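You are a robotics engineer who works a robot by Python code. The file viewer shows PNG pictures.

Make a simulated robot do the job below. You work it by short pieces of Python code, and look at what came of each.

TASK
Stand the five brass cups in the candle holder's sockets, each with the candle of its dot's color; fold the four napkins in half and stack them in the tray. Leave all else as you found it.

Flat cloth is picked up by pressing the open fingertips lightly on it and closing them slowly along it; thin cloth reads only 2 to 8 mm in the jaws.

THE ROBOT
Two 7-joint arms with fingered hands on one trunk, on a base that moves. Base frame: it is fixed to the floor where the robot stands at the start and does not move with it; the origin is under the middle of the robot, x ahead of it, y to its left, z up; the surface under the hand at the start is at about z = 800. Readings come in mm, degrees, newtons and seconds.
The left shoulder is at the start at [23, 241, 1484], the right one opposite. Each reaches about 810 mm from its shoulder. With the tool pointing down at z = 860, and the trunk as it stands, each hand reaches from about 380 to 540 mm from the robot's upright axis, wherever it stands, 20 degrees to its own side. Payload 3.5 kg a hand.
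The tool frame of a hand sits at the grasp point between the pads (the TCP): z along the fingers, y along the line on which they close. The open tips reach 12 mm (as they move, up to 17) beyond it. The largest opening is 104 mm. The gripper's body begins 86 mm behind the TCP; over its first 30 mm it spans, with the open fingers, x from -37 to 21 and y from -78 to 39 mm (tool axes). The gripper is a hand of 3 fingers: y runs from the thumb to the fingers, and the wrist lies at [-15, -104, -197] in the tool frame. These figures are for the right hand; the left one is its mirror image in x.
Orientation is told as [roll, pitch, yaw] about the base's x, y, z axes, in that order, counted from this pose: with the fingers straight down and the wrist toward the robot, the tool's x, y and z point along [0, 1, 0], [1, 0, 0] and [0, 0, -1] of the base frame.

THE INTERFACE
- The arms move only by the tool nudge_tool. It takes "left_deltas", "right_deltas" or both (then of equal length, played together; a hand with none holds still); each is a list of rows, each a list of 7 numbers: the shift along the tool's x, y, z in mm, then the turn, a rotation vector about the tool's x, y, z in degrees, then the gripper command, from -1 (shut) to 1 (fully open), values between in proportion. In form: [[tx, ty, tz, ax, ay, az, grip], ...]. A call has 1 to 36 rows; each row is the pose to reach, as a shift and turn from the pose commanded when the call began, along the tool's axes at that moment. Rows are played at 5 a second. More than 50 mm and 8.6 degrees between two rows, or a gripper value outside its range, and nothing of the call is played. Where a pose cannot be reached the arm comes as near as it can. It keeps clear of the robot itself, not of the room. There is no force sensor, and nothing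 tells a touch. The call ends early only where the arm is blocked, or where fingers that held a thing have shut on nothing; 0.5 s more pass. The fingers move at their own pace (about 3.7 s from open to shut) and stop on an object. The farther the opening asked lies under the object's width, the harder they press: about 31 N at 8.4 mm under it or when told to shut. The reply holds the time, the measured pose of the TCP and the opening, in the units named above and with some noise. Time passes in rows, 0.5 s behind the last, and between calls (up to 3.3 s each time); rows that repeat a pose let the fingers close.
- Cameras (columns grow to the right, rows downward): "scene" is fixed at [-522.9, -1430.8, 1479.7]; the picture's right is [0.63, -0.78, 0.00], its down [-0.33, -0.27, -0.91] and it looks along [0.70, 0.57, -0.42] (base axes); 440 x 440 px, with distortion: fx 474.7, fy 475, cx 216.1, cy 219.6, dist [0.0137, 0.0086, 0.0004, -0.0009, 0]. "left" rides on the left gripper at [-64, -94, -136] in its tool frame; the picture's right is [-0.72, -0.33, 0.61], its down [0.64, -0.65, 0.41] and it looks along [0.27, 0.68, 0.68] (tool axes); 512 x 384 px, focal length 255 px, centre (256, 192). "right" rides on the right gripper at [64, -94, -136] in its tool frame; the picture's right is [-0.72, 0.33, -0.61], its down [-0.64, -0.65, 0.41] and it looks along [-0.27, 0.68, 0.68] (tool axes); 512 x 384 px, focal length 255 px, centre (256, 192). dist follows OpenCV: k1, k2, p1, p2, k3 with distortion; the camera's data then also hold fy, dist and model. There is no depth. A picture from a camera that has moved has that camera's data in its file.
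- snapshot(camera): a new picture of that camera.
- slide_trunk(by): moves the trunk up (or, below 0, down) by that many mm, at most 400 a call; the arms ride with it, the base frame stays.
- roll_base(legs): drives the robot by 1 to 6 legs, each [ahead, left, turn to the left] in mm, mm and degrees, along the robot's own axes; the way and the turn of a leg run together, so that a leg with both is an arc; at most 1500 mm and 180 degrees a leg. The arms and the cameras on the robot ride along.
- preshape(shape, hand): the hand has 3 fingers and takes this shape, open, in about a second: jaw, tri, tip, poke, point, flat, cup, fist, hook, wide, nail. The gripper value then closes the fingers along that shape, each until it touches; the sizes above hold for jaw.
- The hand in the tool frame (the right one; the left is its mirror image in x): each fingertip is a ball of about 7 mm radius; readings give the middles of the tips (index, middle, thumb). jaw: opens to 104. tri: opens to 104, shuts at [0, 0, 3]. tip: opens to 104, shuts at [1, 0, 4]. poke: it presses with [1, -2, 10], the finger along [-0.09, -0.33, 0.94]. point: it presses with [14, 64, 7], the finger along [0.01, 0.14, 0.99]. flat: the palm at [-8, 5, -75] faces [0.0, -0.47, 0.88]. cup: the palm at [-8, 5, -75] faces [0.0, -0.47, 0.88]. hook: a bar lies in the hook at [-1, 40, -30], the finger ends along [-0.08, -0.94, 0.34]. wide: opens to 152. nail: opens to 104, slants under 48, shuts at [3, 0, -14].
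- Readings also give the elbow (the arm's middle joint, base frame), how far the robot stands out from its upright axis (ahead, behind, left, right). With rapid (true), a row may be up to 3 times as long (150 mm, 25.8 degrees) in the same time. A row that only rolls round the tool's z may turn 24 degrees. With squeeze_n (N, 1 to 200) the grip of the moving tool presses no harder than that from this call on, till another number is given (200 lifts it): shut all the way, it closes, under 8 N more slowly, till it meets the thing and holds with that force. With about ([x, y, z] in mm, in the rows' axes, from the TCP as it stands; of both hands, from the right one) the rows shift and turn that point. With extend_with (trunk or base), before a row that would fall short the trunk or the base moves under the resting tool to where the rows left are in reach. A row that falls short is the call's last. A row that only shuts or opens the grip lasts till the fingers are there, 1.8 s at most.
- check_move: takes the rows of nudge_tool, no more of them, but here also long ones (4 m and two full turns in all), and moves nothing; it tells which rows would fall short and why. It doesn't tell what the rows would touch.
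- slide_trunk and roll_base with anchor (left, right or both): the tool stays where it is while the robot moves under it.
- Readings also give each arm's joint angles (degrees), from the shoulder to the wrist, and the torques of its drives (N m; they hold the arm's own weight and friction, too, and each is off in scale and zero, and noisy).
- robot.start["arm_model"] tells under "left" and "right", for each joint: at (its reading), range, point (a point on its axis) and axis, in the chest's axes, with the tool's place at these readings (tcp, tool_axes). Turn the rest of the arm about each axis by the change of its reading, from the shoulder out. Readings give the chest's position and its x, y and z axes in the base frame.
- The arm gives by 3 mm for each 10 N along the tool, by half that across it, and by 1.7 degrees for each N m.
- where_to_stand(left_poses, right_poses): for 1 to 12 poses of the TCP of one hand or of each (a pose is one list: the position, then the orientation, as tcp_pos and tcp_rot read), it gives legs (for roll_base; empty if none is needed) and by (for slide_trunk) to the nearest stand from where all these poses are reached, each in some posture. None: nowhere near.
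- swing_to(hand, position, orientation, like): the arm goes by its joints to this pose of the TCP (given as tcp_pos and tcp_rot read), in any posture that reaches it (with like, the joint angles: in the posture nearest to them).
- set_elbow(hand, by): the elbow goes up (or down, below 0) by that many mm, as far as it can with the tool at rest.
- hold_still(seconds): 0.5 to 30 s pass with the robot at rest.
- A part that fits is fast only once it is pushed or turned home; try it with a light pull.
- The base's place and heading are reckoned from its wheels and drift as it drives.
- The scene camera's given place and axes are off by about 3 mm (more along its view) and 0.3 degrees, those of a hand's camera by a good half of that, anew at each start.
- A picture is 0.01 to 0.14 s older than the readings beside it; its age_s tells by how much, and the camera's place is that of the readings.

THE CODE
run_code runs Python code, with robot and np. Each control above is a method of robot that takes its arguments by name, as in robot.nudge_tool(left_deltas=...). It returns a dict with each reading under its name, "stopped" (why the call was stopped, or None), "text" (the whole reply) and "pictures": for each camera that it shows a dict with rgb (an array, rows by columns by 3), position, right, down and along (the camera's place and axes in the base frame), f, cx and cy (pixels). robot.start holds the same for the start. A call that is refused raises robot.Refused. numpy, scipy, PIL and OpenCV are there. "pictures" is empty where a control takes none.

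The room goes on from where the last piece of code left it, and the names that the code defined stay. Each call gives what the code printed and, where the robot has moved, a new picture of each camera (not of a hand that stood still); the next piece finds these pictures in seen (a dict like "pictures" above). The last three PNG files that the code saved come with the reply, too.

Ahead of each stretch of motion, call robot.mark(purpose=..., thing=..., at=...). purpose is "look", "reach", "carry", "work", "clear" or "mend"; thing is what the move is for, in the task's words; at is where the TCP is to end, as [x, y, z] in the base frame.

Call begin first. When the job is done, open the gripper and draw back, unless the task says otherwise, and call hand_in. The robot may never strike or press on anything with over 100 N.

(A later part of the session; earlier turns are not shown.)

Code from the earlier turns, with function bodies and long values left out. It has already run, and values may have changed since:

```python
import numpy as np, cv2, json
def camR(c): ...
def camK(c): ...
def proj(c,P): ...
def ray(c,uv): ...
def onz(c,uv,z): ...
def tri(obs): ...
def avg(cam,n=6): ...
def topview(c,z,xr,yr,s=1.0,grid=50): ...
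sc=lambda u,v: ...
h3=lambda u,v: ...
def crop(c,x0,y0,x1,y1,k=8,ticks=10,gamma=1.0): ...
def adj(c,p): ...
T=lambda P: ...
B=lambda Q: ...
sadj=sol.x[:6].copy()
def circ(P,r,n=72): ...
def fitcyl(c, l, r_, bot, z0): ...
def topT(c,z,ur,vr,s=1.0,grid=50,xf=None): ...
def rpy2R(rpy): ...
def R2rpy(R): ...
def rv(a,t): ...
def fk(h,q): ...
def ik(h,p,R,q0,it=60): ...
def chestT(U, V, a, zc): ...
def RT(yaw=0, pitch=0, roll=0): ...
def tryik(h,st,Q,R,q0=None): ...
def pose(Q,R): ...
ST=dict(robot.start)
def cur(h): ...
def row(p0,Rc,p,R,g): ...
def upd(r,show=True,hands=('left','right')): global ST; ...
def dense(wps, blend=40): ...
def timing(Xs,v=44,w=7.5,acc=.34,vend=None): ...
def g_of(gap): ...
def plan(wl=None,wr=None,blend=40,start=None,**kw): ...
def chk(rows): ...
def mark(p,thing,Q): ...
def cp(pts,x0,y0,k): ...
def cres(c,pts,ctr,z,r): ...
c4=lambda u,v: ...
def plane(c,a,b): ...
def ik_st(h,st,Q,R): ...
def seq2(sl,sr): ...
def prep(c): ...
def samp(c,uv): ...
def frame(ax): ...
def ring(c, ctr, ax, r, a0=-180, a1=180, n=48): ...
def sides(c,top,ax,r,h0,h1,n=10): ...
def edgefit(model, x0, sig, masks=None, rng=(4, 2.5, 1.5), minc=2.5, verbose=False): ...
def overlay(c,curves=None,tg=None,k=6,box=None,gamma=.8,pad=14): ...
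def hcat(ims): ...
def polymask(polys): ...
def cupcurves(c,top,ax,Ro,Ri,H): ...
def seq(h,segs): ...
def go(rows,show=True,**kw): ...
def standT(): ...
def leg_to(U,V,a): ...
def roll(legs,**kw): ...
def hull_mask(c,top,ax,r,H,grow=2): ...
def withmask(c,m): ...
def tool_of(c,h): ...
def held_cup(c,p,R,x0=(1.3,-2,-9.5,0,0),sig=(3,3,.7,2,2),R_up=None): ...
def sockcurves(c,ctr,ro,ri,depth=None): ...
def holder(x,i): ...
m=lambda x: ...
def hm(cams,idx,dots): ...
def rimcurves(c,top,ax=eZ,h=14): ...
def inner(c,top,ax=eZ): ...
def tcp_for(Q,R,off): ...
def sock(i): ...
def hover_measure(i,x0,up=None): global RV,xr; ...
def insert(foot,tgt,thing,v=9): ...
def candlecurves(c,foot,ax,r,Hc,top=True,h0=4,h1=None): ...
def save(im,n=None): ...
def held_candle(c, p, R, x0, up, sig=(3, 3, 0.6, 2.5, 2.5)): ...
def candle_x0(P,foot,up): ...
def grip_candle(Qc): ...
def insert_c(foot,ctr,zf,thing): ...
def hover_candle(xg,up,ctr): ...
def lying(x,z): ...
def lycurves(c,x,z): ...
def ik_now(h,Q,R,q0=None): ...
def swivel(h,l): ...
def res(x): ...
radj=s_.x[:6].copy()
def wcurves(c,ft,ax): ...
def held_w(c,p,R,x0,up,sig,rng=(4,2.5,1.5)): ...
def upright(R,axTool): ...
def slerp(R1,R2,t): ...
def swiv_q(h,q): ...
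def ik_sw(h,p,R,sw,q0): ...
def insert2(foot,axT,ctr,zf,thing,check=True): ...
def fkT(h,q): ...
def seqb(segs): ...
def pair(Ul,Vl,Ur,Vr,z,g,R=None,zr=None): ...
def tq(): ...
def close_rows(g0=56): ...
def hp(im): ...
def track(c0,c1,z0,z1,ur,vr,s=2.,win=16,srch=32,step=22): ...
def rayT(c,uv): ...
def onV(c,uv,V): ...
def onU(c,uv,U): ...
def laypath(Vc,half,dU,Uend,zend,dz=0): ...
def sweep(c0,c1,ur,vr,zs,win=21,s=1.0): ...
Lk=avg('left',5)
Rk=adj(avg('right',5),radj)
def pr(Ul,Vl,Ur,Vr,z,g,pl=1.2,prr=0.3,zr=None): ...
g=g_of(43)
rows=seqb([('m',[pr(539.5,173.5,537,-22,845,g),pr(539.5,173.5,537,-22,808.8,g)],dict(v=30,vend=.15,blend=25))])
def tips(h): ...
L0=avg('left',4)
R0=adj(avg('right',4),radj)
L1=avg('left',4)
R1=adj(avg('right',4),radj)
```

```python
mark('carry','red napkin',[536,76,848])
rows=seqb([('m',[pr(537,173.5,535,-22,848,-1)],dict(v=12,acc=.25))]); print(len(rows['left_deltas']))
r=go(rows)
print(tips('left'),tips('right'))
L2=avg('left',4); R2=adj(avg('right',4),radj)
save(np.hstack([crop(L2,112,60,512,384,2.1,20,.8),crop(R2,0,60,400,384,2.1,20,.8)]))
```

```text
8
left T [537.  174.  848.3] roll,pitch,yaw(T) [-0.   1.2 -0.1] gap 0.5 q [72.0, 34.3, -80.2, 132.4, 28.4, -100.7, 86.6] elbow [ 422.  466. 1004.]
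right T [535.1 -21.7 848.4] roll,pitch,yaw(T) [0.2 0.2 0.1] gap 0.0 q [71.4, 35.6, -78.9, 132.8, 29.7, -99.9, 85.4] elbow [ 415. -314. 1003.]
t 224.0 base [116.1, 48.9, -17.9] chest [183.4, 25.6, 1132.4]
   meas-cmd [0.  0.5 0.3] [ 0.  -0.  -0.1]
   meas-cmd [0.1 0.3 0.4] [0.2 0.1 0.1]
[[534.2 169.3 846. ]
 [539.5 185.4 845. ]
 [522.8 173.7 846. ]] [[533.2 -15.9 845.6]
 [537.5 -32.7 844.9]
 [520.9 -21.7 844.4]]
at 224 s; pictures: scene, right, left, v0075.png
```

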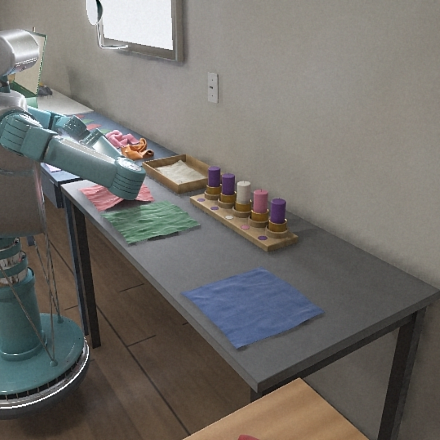

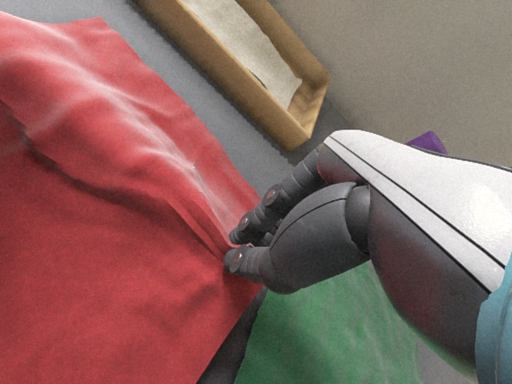

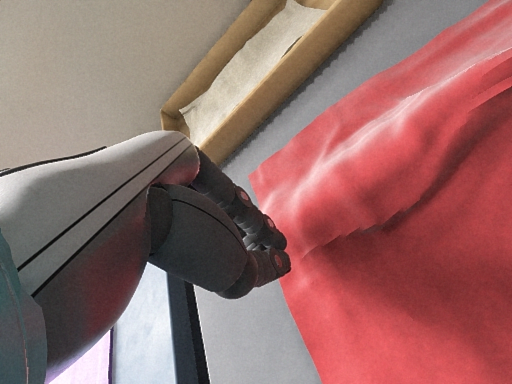

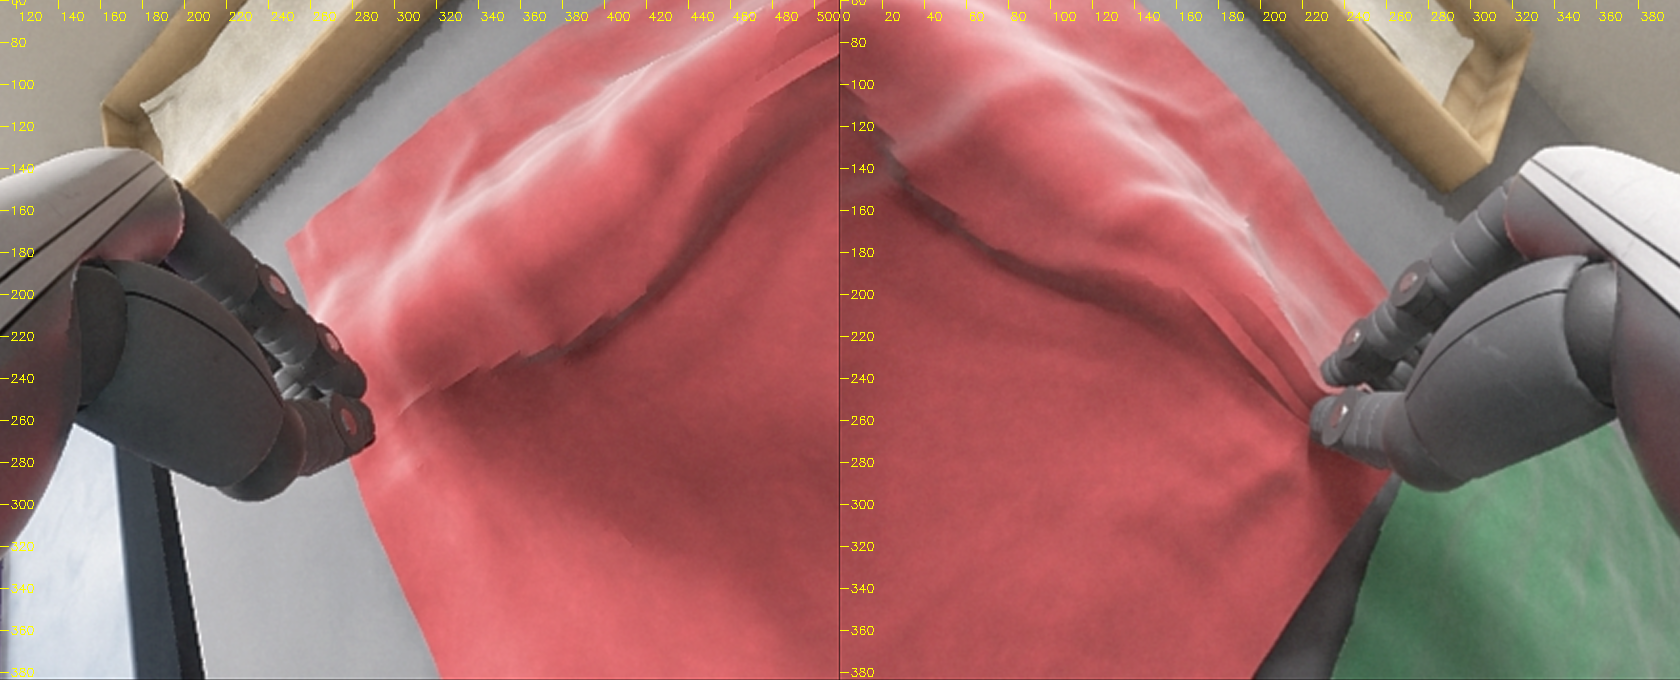

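```python
L2=avg('left',10); R2=adj(avg('right',10),radj); S2=adj(avg('scene',10),sadj)
save(np.hstack([topT(L2,804,(440,690),(-60,240),2.8,25),topT(R2,804,(440,690),(-60,240),2.8,25)]))
Z,C=sweep(L2,R2,(500,660),(20,210),np.arange(798,850,1.),17)
print('   ',np.arange(210,20,-12)-6)
for i in range(4,160,8): print(660-i,np.where(C[i,6::12]>.6,Z[i,6::12]-800,-1).astype(int))
save(crop(S2,70,165,170,225,14,10,.9))
print(T(L2['position']),T(R2['position']))
```

```text
[204 192 180 168 156 144 132 120 108  96  84  72  60  48  36  24]
656 [-1 -1  3  5  5  2  3 35  2 -1 23 23 44 46 46 46]
648 [23 -1  3  4  5  2  4  5  5 49 49 49 49 49 49 48]
640 [12 -1 17  4  5 38  5  5  6  5 38  4  3 39 39 39]
632 [13 -1 15  5  5 43 43  1  3 44 44  4 44 44  5 44]
624 [21 -1 -1  5  7  8 49 49  4  5  7  5  5  3 49 49]
616 [16 -1 -1  6  4 -2  2  5  7  8  8 -1 -1  7  6 -2]
608 [17 40 -1 10 13  4  7  9  9 10 10  8  7  4  3  3]
600 [-1 43 33 15  8 10 10 12 11 11  9  7  6  4  9  9]
592 [-1 31 35 35 15 14 13 14 13 14 11 12 12  8 10 17]
584 [-1 -1 38 19 16 18 17 17 17 18 14 19 34 16 10 25]
576 [-1 -1 49 22 20 22 24 21 22 22 17 21 -1 24  4  3]
568 [-1 -1 46 -1 23 24 25 28 28 27 24 29 -1 31  3 13]
560 [-1 -1 46 49 24 26 27 36 28 28 31 36 36 32 15 23]
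552 [-1 -1 35 -1 -1 24 27 29 32 33 36 40 38 38 25 32]
544 [-1 -1 -1 -1 -1 -1 29 30 32  5  7 38 40 36 35 26]
536 [-1 -1 -1 -1 -1 -1 15 22 22 26 27 40 39 39 41 30]
528 [-1 -1 -1  2 -1 -1 21 22 21 22 22 25 36 38 36 12]
520 [-1 -1 -1 -1 10 16 -1 -1  8 13 18 22 28 36 -1 -1]
512 [-1 -1 -1 -1 -1 26 28 -1  4  4 18 22 24 33 -1 -1]
504 [-1 -1 -1 -1 -1 41 34 42 -1 17  3 22 24 11  2 -1]
[440.04085433 110.3190669  982.2       ] [440.0444063  39.2782719 984.6318966]
at 224 s; pictures: v0076.png, v0077.png
```

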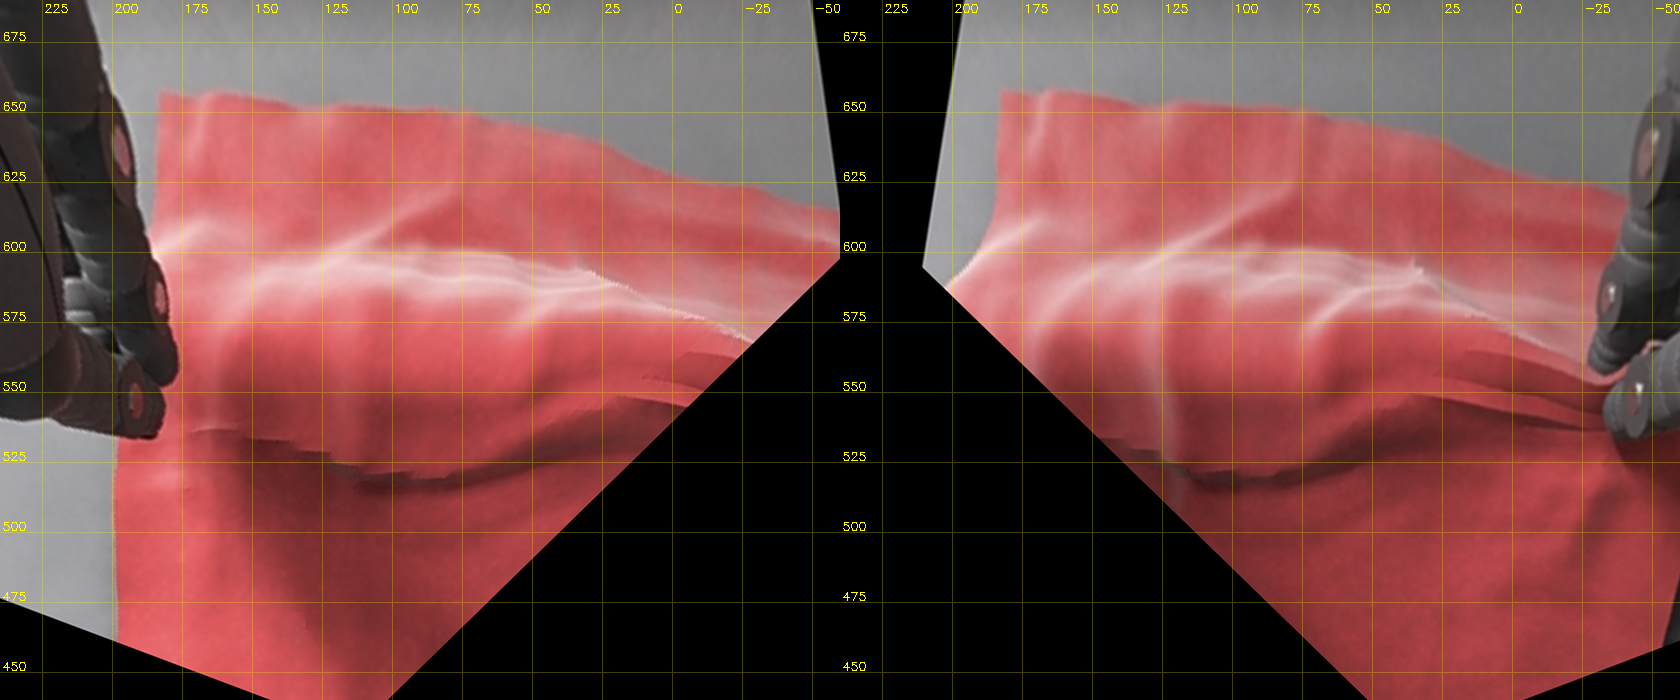

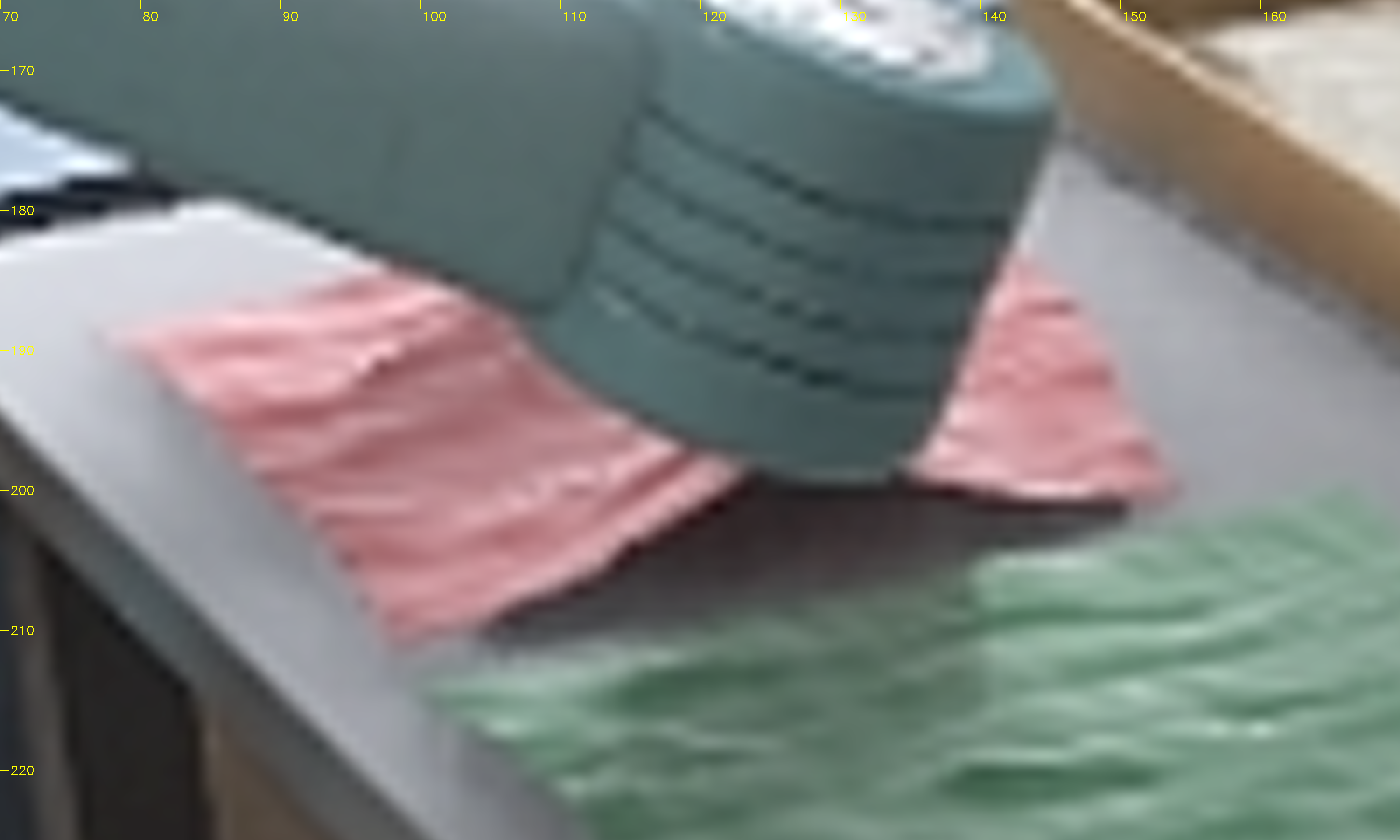

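```python
mark('mend','red napkin',[548,168,809])
g=g_of(42)
rows=seq('left',[('g',g),('m',[([548,168,838],RT(0,0.4),g),([548,168,808.8],RT(0,0.4),g)],dict(v=16,vend=.15,blend=12))])
print(np.round(rows['left_deltas'],1)[:,[0,1,2,6]].T)
r=go(rows)
print(tips('left'))
L3=avg('left',6); R3=adj(avg('right',6),radj)
save(np.hstack([crop(L3,150,100,450,384,2.6,20,.8),topT(L3,804,(440,690),(0,240),284*2.6/250,25)[:738]]))
```

```text
[[ 0.  -0.8 -3.  -5.1 -5.5 -5.5 -5.5 -5.5 -5.5]
 [ 0.   1.6  5.8  9.8 10.5 10.4 10.3 10.2 10.2]
 [ 0.   1.5  6.1 15.  23.7 30.5 35.4 38.4 39.4]
 [-0.2 -0.2 -0.2 -0.2 -0.2 -0.2 -0.2 -0.2 -0.2]]
left T [548.4 167.5 811.7] roll,pitch,yaw(T) [-0.2  0.6 -0.1] gap 41.9 q [69.4, 33.4, -83.4, 126.3, 24.3, -94.7, 86.3] elbow [417. 462. 991.]
t 226.7 base [116.1, 49.0, -17.9] chest [182.8, 25.9, 1133.0]
   meas-cmd [ 0.4 -0.5  2.9] [-0.2 -0.2 -0.1]
[[576.5 161.6 808. ]
 [576.3 178.3 808.2]
 [519.4 167.5 808.6]]
at 227 s; pictures: scene, left, v0078.png
```

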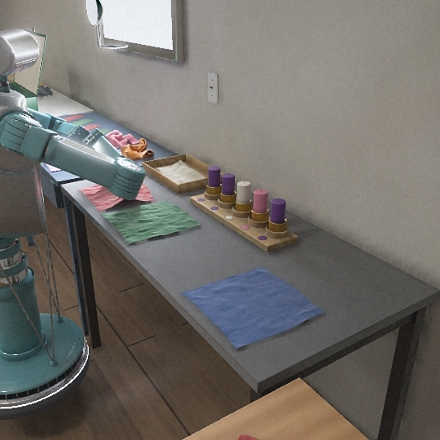

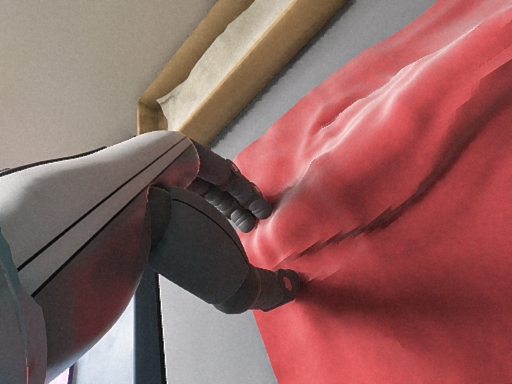

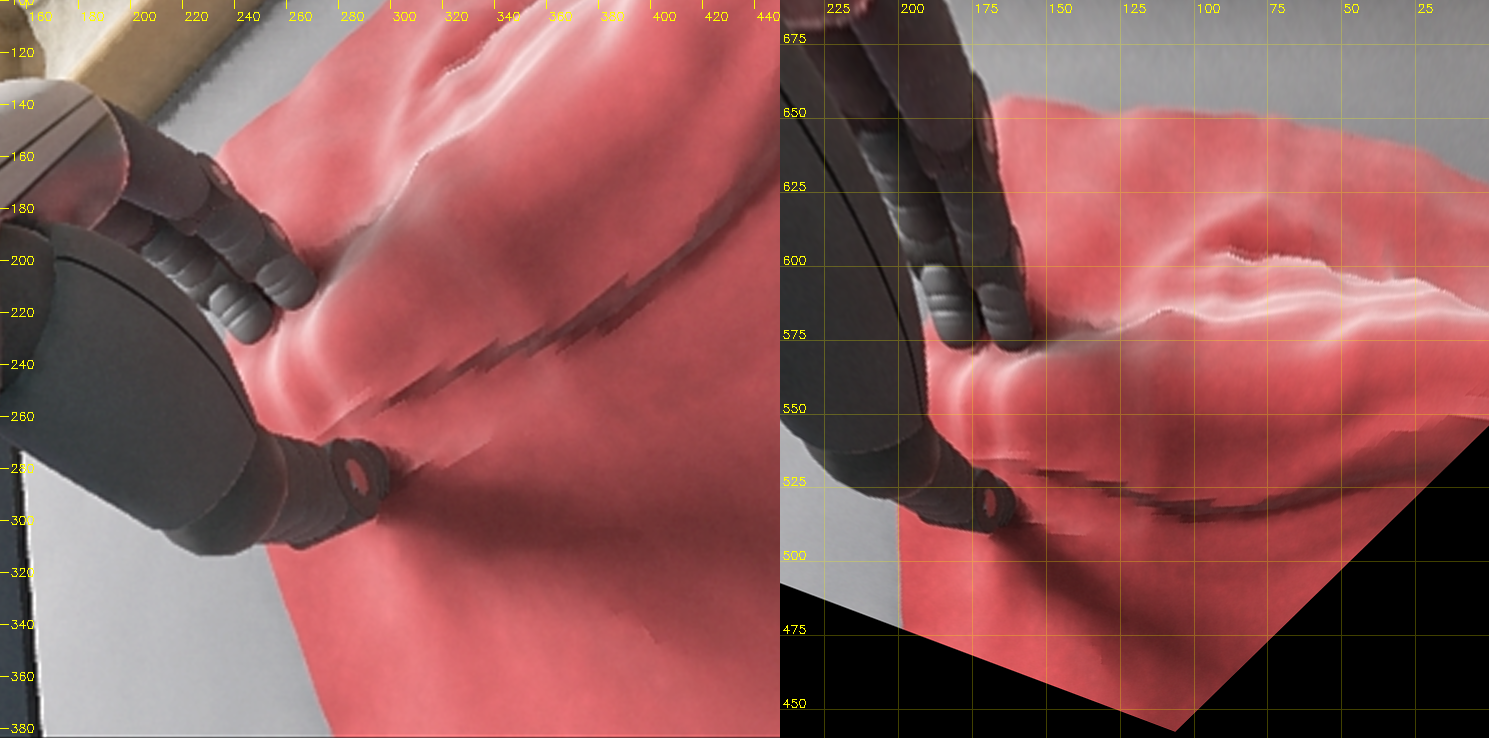

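```python
r=go(seq('left',[('g',-1),('w',1)]),squeeze_n=7)
print(tips('left'))
L4=avg('left',6)
save(np.hstack([crop(L4,150,100,450,384,2.6,20,.8),topT(L4,804,(440,690),(0,240),284*2.6/250,25)[:738]]))
```

```text
left T [547.2 166.8 812.3] roll,pitch,yaw(T) [-0.3  0.4 -0.2] gap 1.7 q [69.4, 33.3, -83.3, 126.4, 24.6, -94.8, 86.3] elbow [417. 462. 991.]
t 229.6 base [116.1, 49.0, -17.9] chest [182.5, 25.9, 1132.9]
   meas-cmd [-0.8 -1.2  3.5] [-0.3  0.  -0.2]
[[561.8 160.8 810.1]
 [546.4 178.2 808.6]
 [538.7 166.5 807.6]]
at 230 s; pictures: scene, left, v0079.png
```

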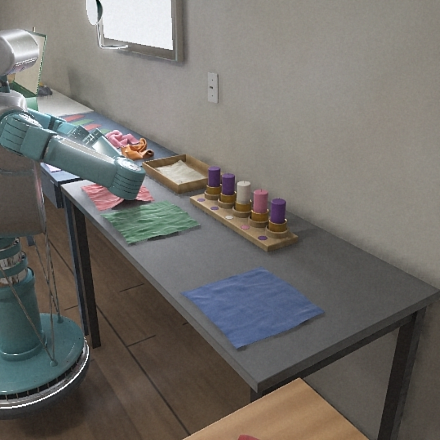

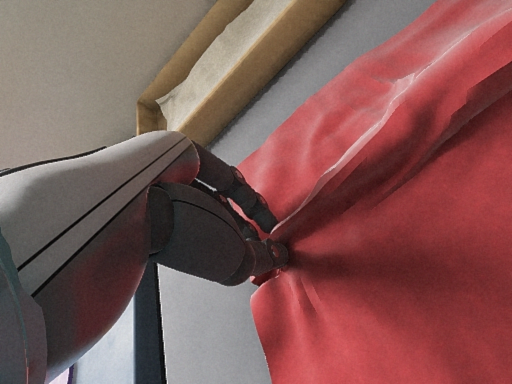

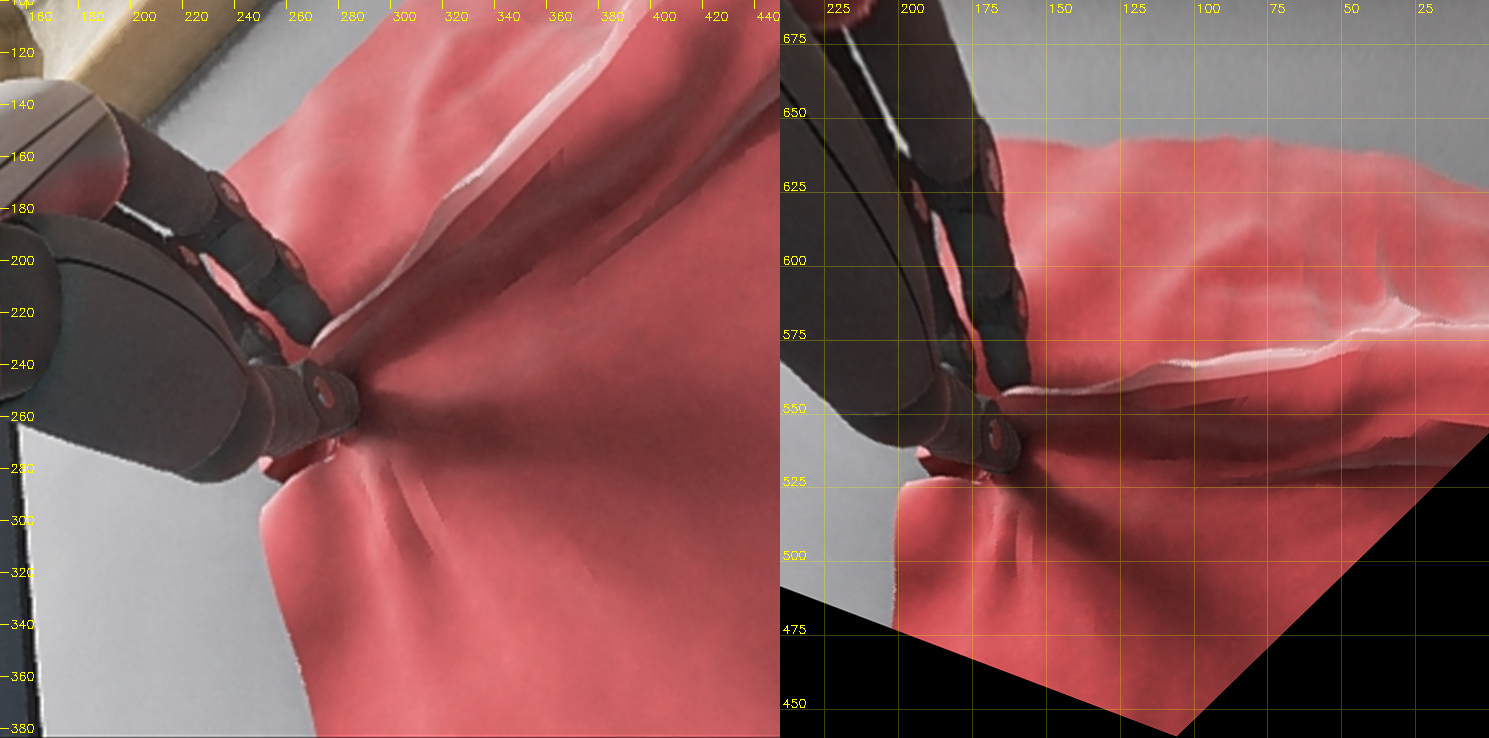

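```python
mark('carry','red napkin',[541,170,848])
rows=seq('left',[('m',[([541,170,848],RT(0,0.4),-1)],dict(v=12,acc=.25))])
r=go(rows); print(tips('left'))
L5=avg('left',4); R5=adj(avg('right',4),radj)
save(np.hstack([crop(L5,112,60,512,384,2.1,20,.8),crop(R5,0,60,400,384,2.1,20,.8)]))
```

```text
left T [540.7 170.  847.6] roll,pitch,yaw(T) [-0.2  0.5 -0. ] gap 2.0 q [73.0, 33.7, -80.7, 130.9, 29.8, -99.8, 86.9] elbow [ 426.  463. 1007.]
t 231.6 base [116.1, 48.9, -17.9] chest [183.4, 25.6, 1132.7]
   meas-cmd [-0.3  0.  -0.4] [-0.2 -0.1 -0. ]
[[555.3 164.1 845.4]
 [540.7 180.6 842.8]
 [539.2 167.3 846.3]]
at 232 s; pictures: scene, left, v0080.png
```

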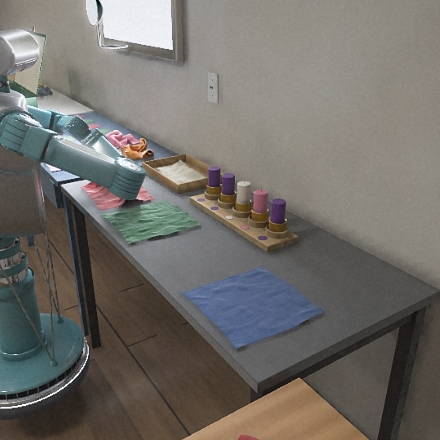

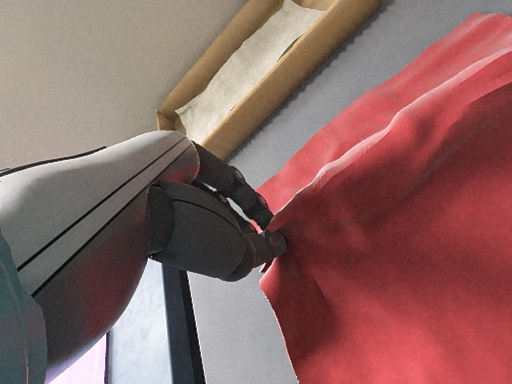

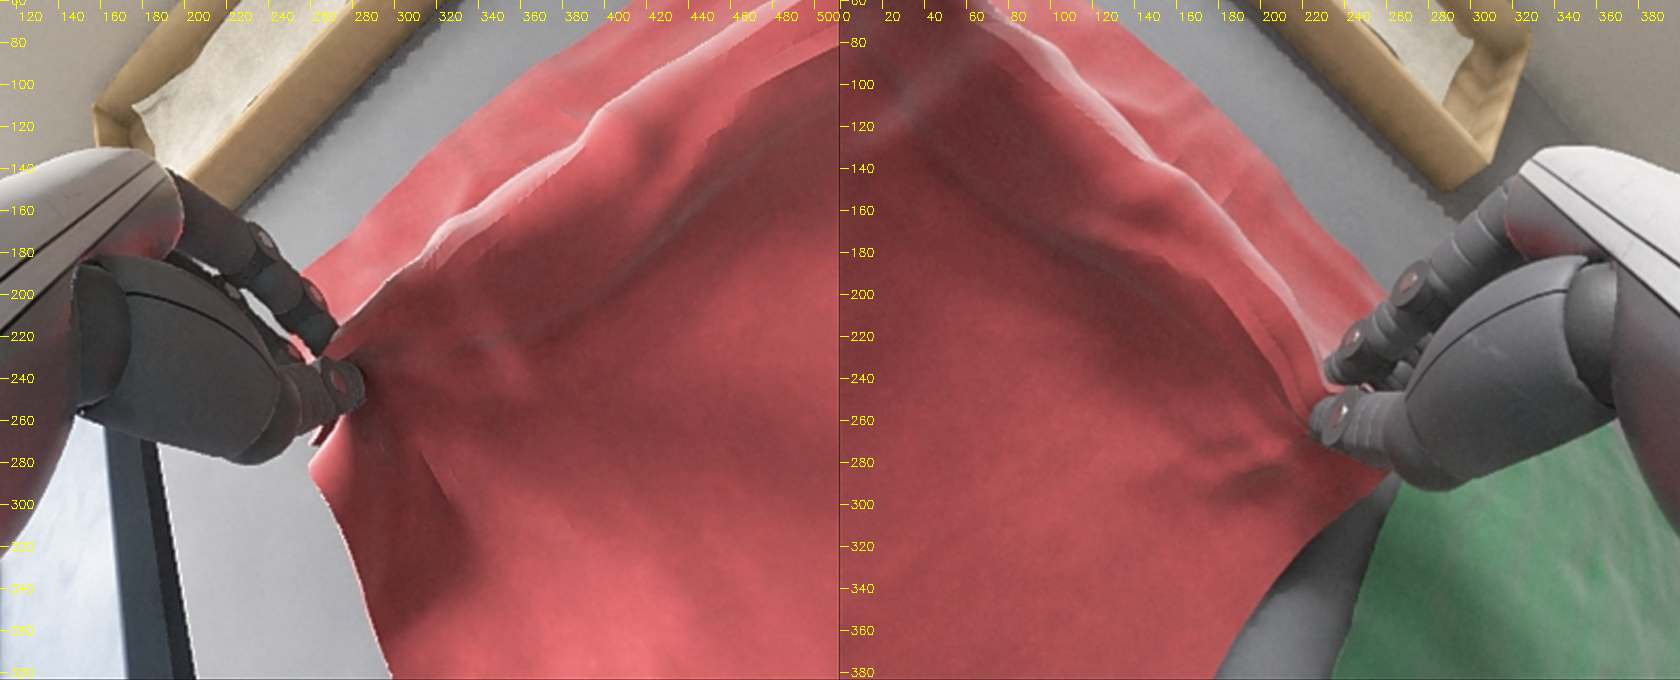

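```python
mark('carry','red napkin',[640,108,970])
rows=seqb([('m',[(([542,173,900],RT(0,1.5)),([550,-22,900],RT(0,1.5)),-1),(([572,178,970],RT(0,5)),([586,-18,970],RT(0,5)),-1)],dict(v=22,blend=50))])
r=go(rows)
if not r['stopped']:
    r=roll([leg_to(152,110,0)])
Lk=avg('left',5); Rk=adj(avg('right',5),radj); Sk=adj(avg('scene',8),sadj)
save(np.hstack([crop(Lk,112,60,512,384,2.1,20,.8),crop(Rk,0,60,400,384,2.1,20,.8)]))
im=crop(Sk,90,110,230,230,7,10,0.8); save(im)
save(np.hstack([topT(Lk,808,(680,980),(-80,300),2.2,50),topT(Rk,808,(680,980),(-80,300),2.2,50)]))
```

```text
left T [572.3 178.1 969.7] roll,pitch,yaw(T) [-0.2  4.9 -0. ] gap 2.0 q [92.1, 34.3, -74.2, 130.9, 48.1, -103.3, 85.7] elbow [ 451.  467. 1094.]
right T [585.7 -17.6 969.6] roll,pitch,yaw(T) [-0.   4.8  0.1] gap 0.0 q [89.2, 32.8, -71.2, 127.5, 46.2, -103.5, 81.3] elbow [ 449. -302. 1082.]
t 233.9 base [116.1, 49.0, -17.9] chest [183.4, 25.7, 1132.4]
   meas-cmd [ 0.3  0.1 -0.3] [-0.2  0.1 -0. ]
   meas-cmd [-0.3  0.4 -0.4] [-0.   0.2  0.1]
left T [627.4 209.6 969.2] roll,pitch,yaw(T) [-0.2  4.9  0.3] gap 2.0 q [92.0, 34.3, -74.2, 130.9, 48.1, -103.3, 85.7] elbow [ 503.  497. 1094.]
right T [642.2  13.9 969.3] roll,pitch,yaw(T) [-0.   4.8  0.5] gap 0.0 q [89.2, 32.8, -71.1, 127.6, 46.1, -103.5, 81.3] elbow [ 507. -271. 1082.]
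t 235.2 base [178.0, 55.7, -17.6] chest [245.4, 36.4, 1132.3]
stand [152.8 106.9   0. ] stands out [530.0, 240.0, 450.0, 450.0]
at 237 s; pictures: scene, right, left, v0081.png, v0082.png, v0083.png
```

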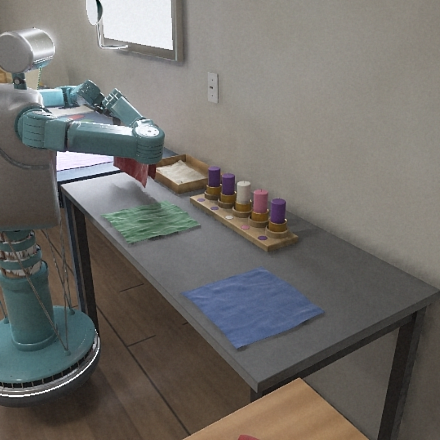

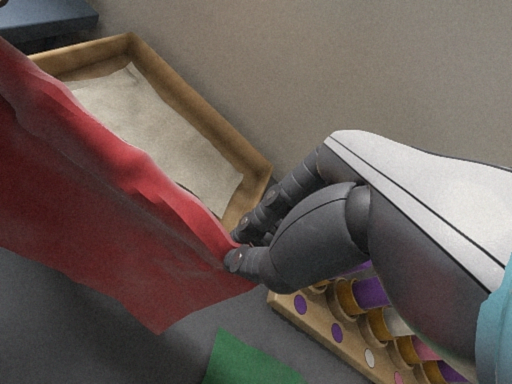

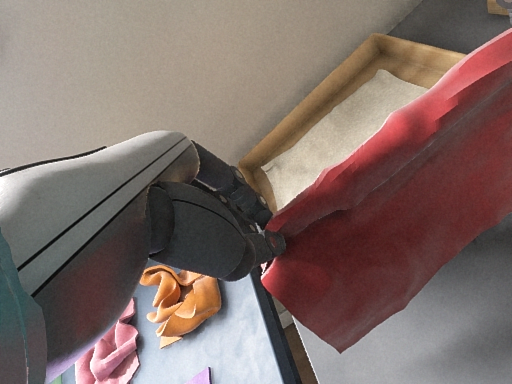

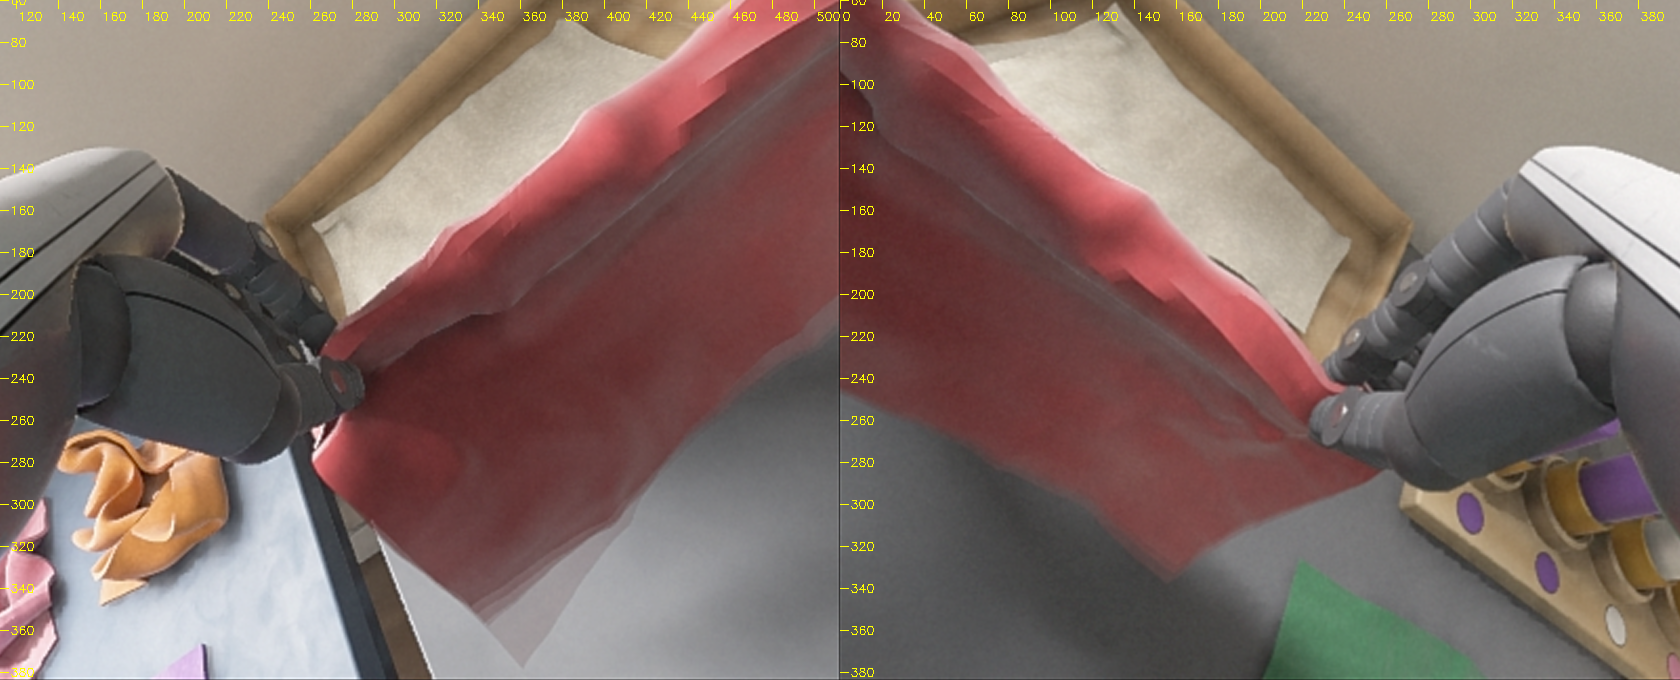

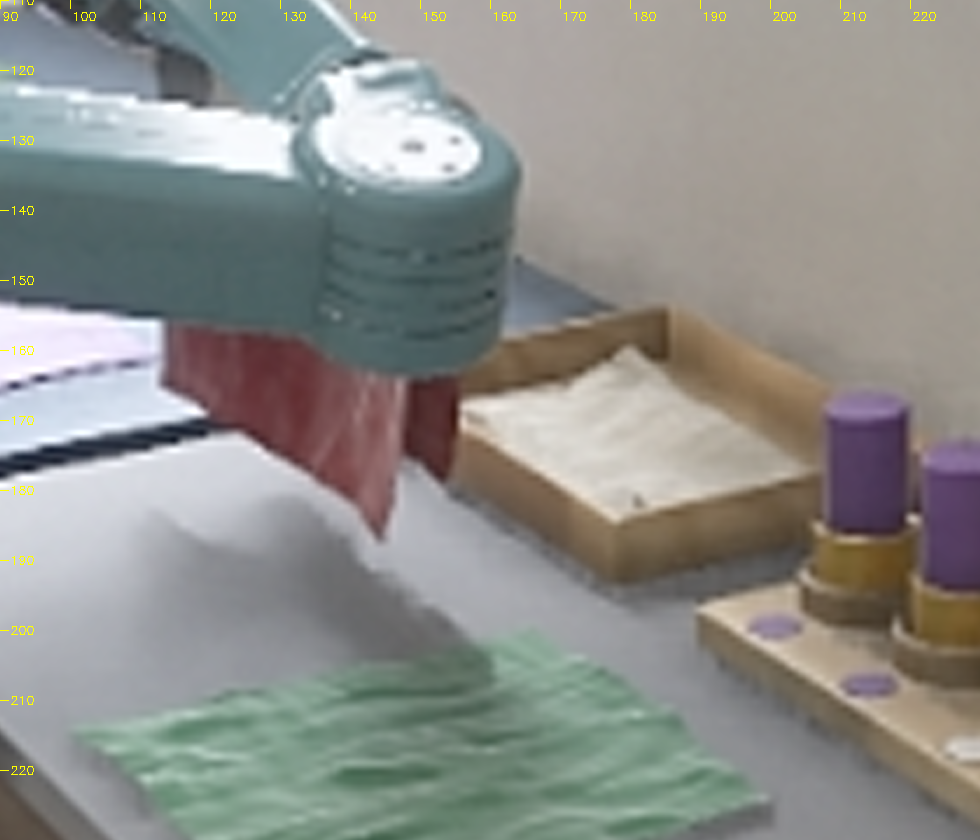

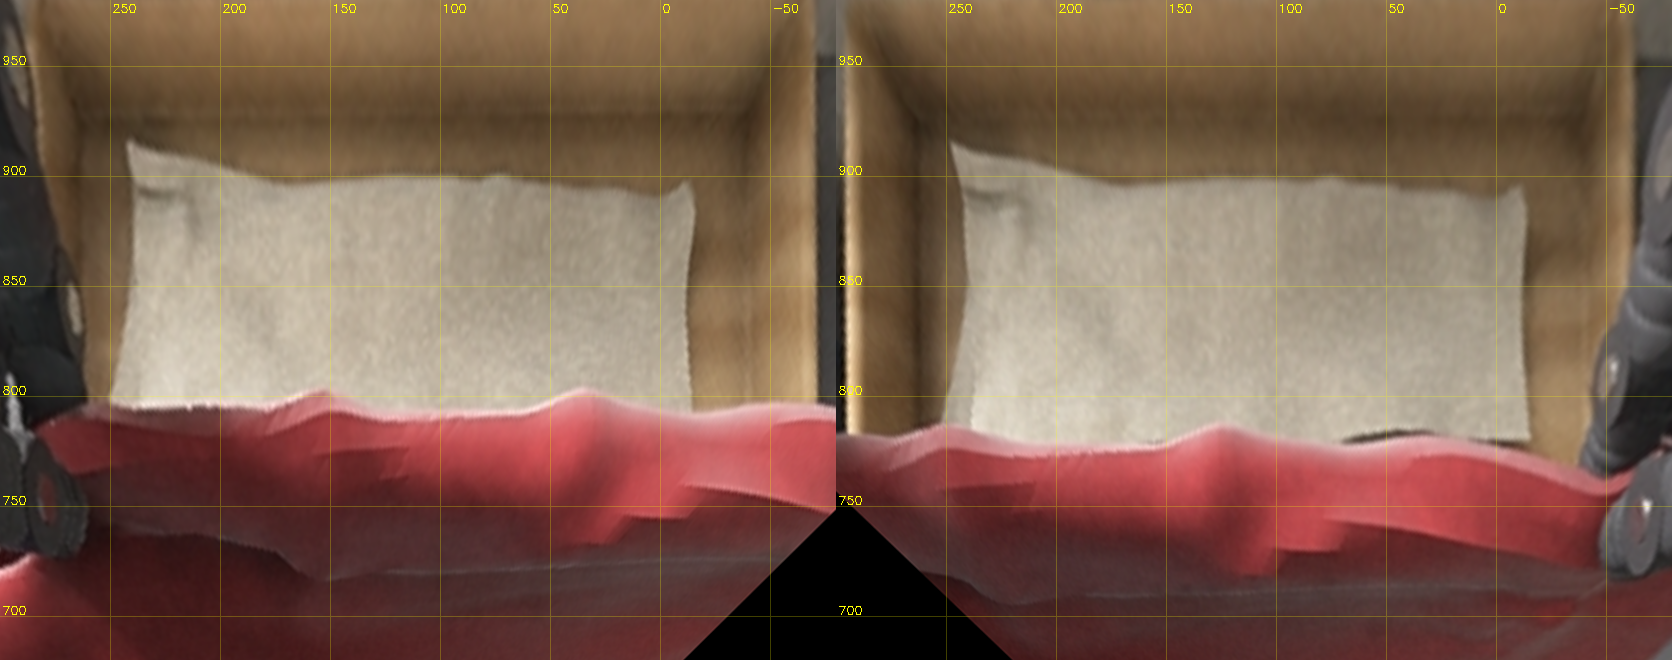

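```python
Lk=avg('left',4); Rk=adj(avg('right',4),radj); Sk=adj(avg('scene',8),sadj)
save(np.hstack([crop(Lk,240,220,440,384,4,10,.8),crop(Rk,90,220,290,384,4,10,.8)])); save(crop(Sk,105,145,165,195,16,5,.7))
print(tips('left'),tips('right'))
for a,b,c in[((144.3,187.3),Rk,(157,335)),((113,165),Lk,(341,353))]:
    P,e=tri([(Sk,a),(b,c)]); print(T(P).round(),e)
for V in(-25,-15,-5,5): print(V,onV(Sk,(153.3,179),V).round())
```

```text
[[642.2 203.8 968.2]
 [627.7 220.6 965.5]
 [626.  206.9 967.8]] [[641.6  20.4 966.1]
 [644.9   2.9 966. ]
 [628.3  13.8 964.1]]
[603.  -6. 841.] [array([-0.4,  0.2]), array([ 1.7, -1.6])]
[579. 234. 864.] [array([-0.9,  0.1]), array([-1.1, -4.9])]
-25 [635. -25. 874.]
-15 [639. -15. 870.]
-5 [644.  -5. 866.]
5 [649.   5. 862.]
at 237 s; pictures: v0084.png, v0085.png
```

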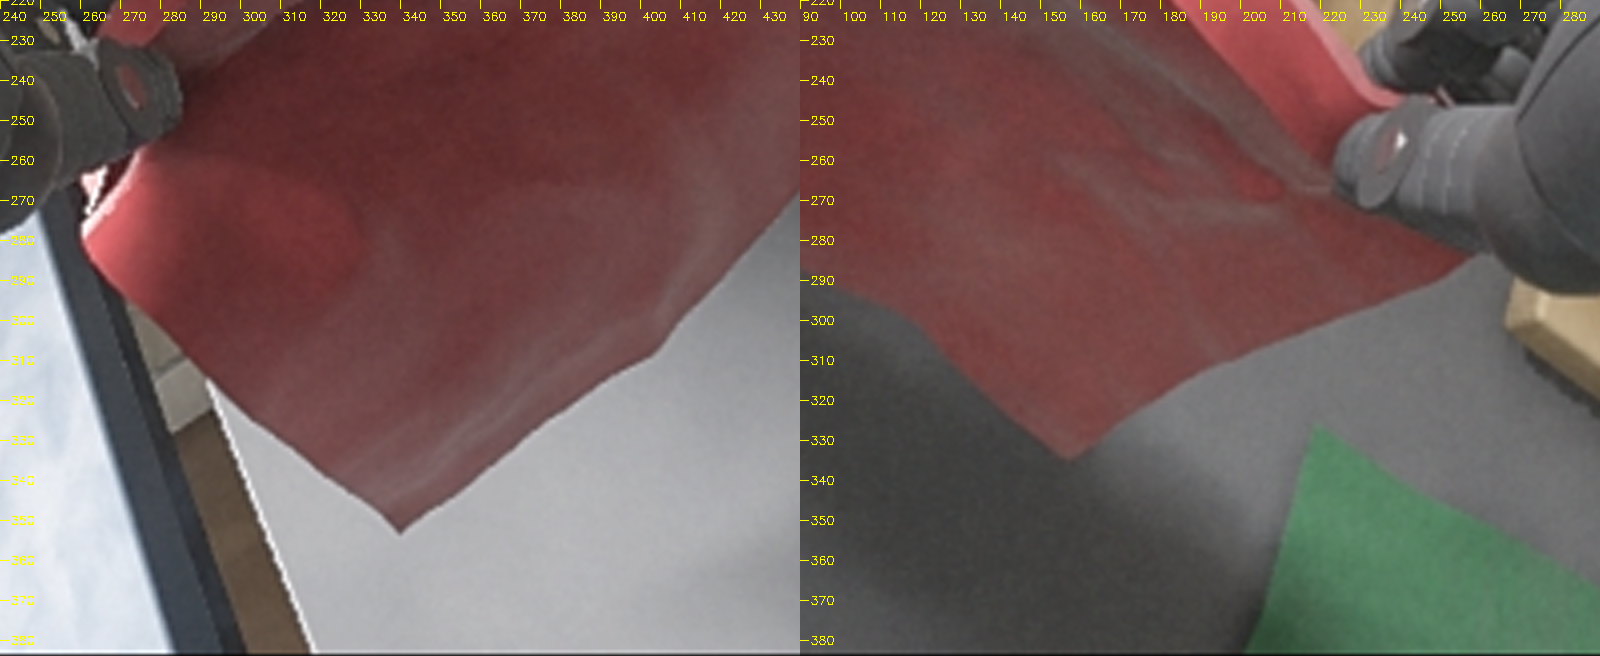

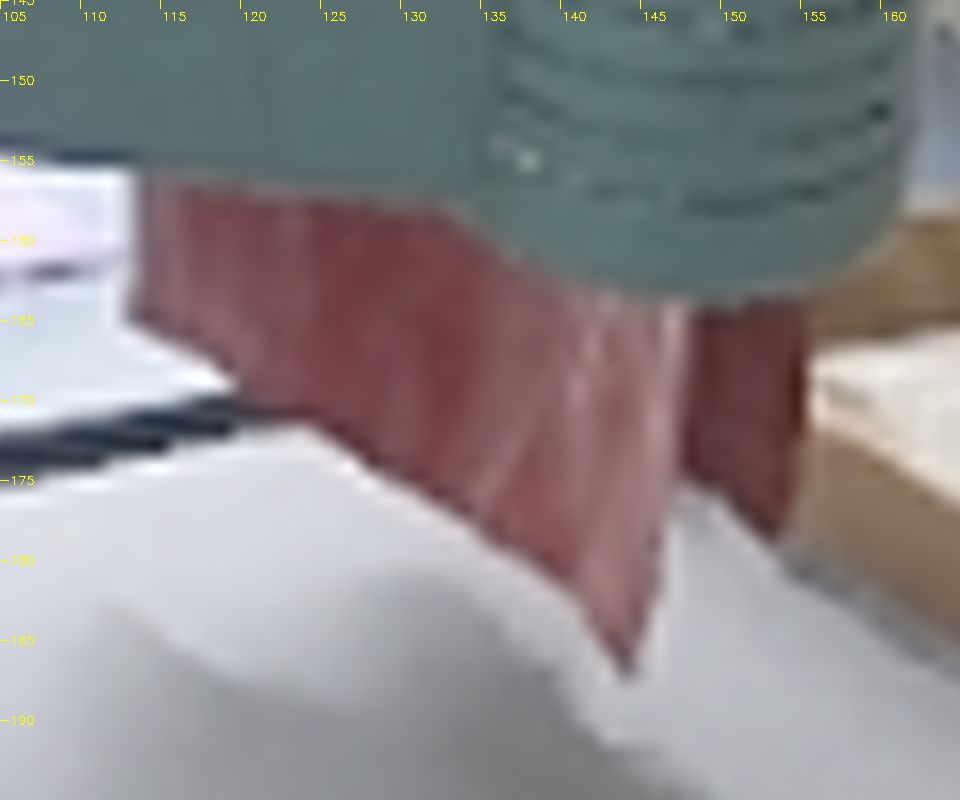

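```python
rows=seqb([('m',laypath(113,98,-13,878,833,4),dict(v=19))]); print(len(rows['left_deltas']))
mark('carry','red napkin',[878,113,833])
r=go(rows); print(tips('left'),tips('right'))
Lk=avg('left',4); Rk=adj(avg('right',4),radj); Sk=adj(avg('scene',8),sadj)
save(np.hstack([topT(Lk,816,(740,960),(-80,300),2.2,50),topT(Rk,816,(740,960),(-80,300),2.2,50)]))
save(crop(Sk,130,130,230,200,10,10,0.8))
```

```text
18
left T [871.4 210.5 833.7] roll,pitch,yaw(T) [-0.1 14.9 -0. ] gap 2.0 q [81.7, 18.6, -82.7, 68.9, 25.6, -55.3, 67.4] elbow [ 521.  419. 1034.]
right T [884.5  14.6 832.8] roll,pitch,yaw(T) [ 0.  14.8 -0.1] gap 0.0 q [80.6, 15.4, -79.4, 63.1, 25.1, -54.3, 63.9] elbow [ 524. -183. 1029.]
t 241.0 base [178.3, 55.8, -17.6] chest [245.1, 36.4, 1132.6]
   meas-cmd [-0.1 -0.5  0.7] [-0.1  0.1 -0. ]
   meas-cmd [-0.  -0.4 -0.2] [ 0.   0.2 -0.1]
[[886.1 204.6 835.2]
 [872.5 221.5 830.1]
 [870.3 207.8 832.1]] [[882.9  20.3 829.9]
 [887.8   3.4 832.1]
 [871.8  14.6 825.3]]
at 241 s; pictures: scene, right, left, v0086.png, v0087.png
```

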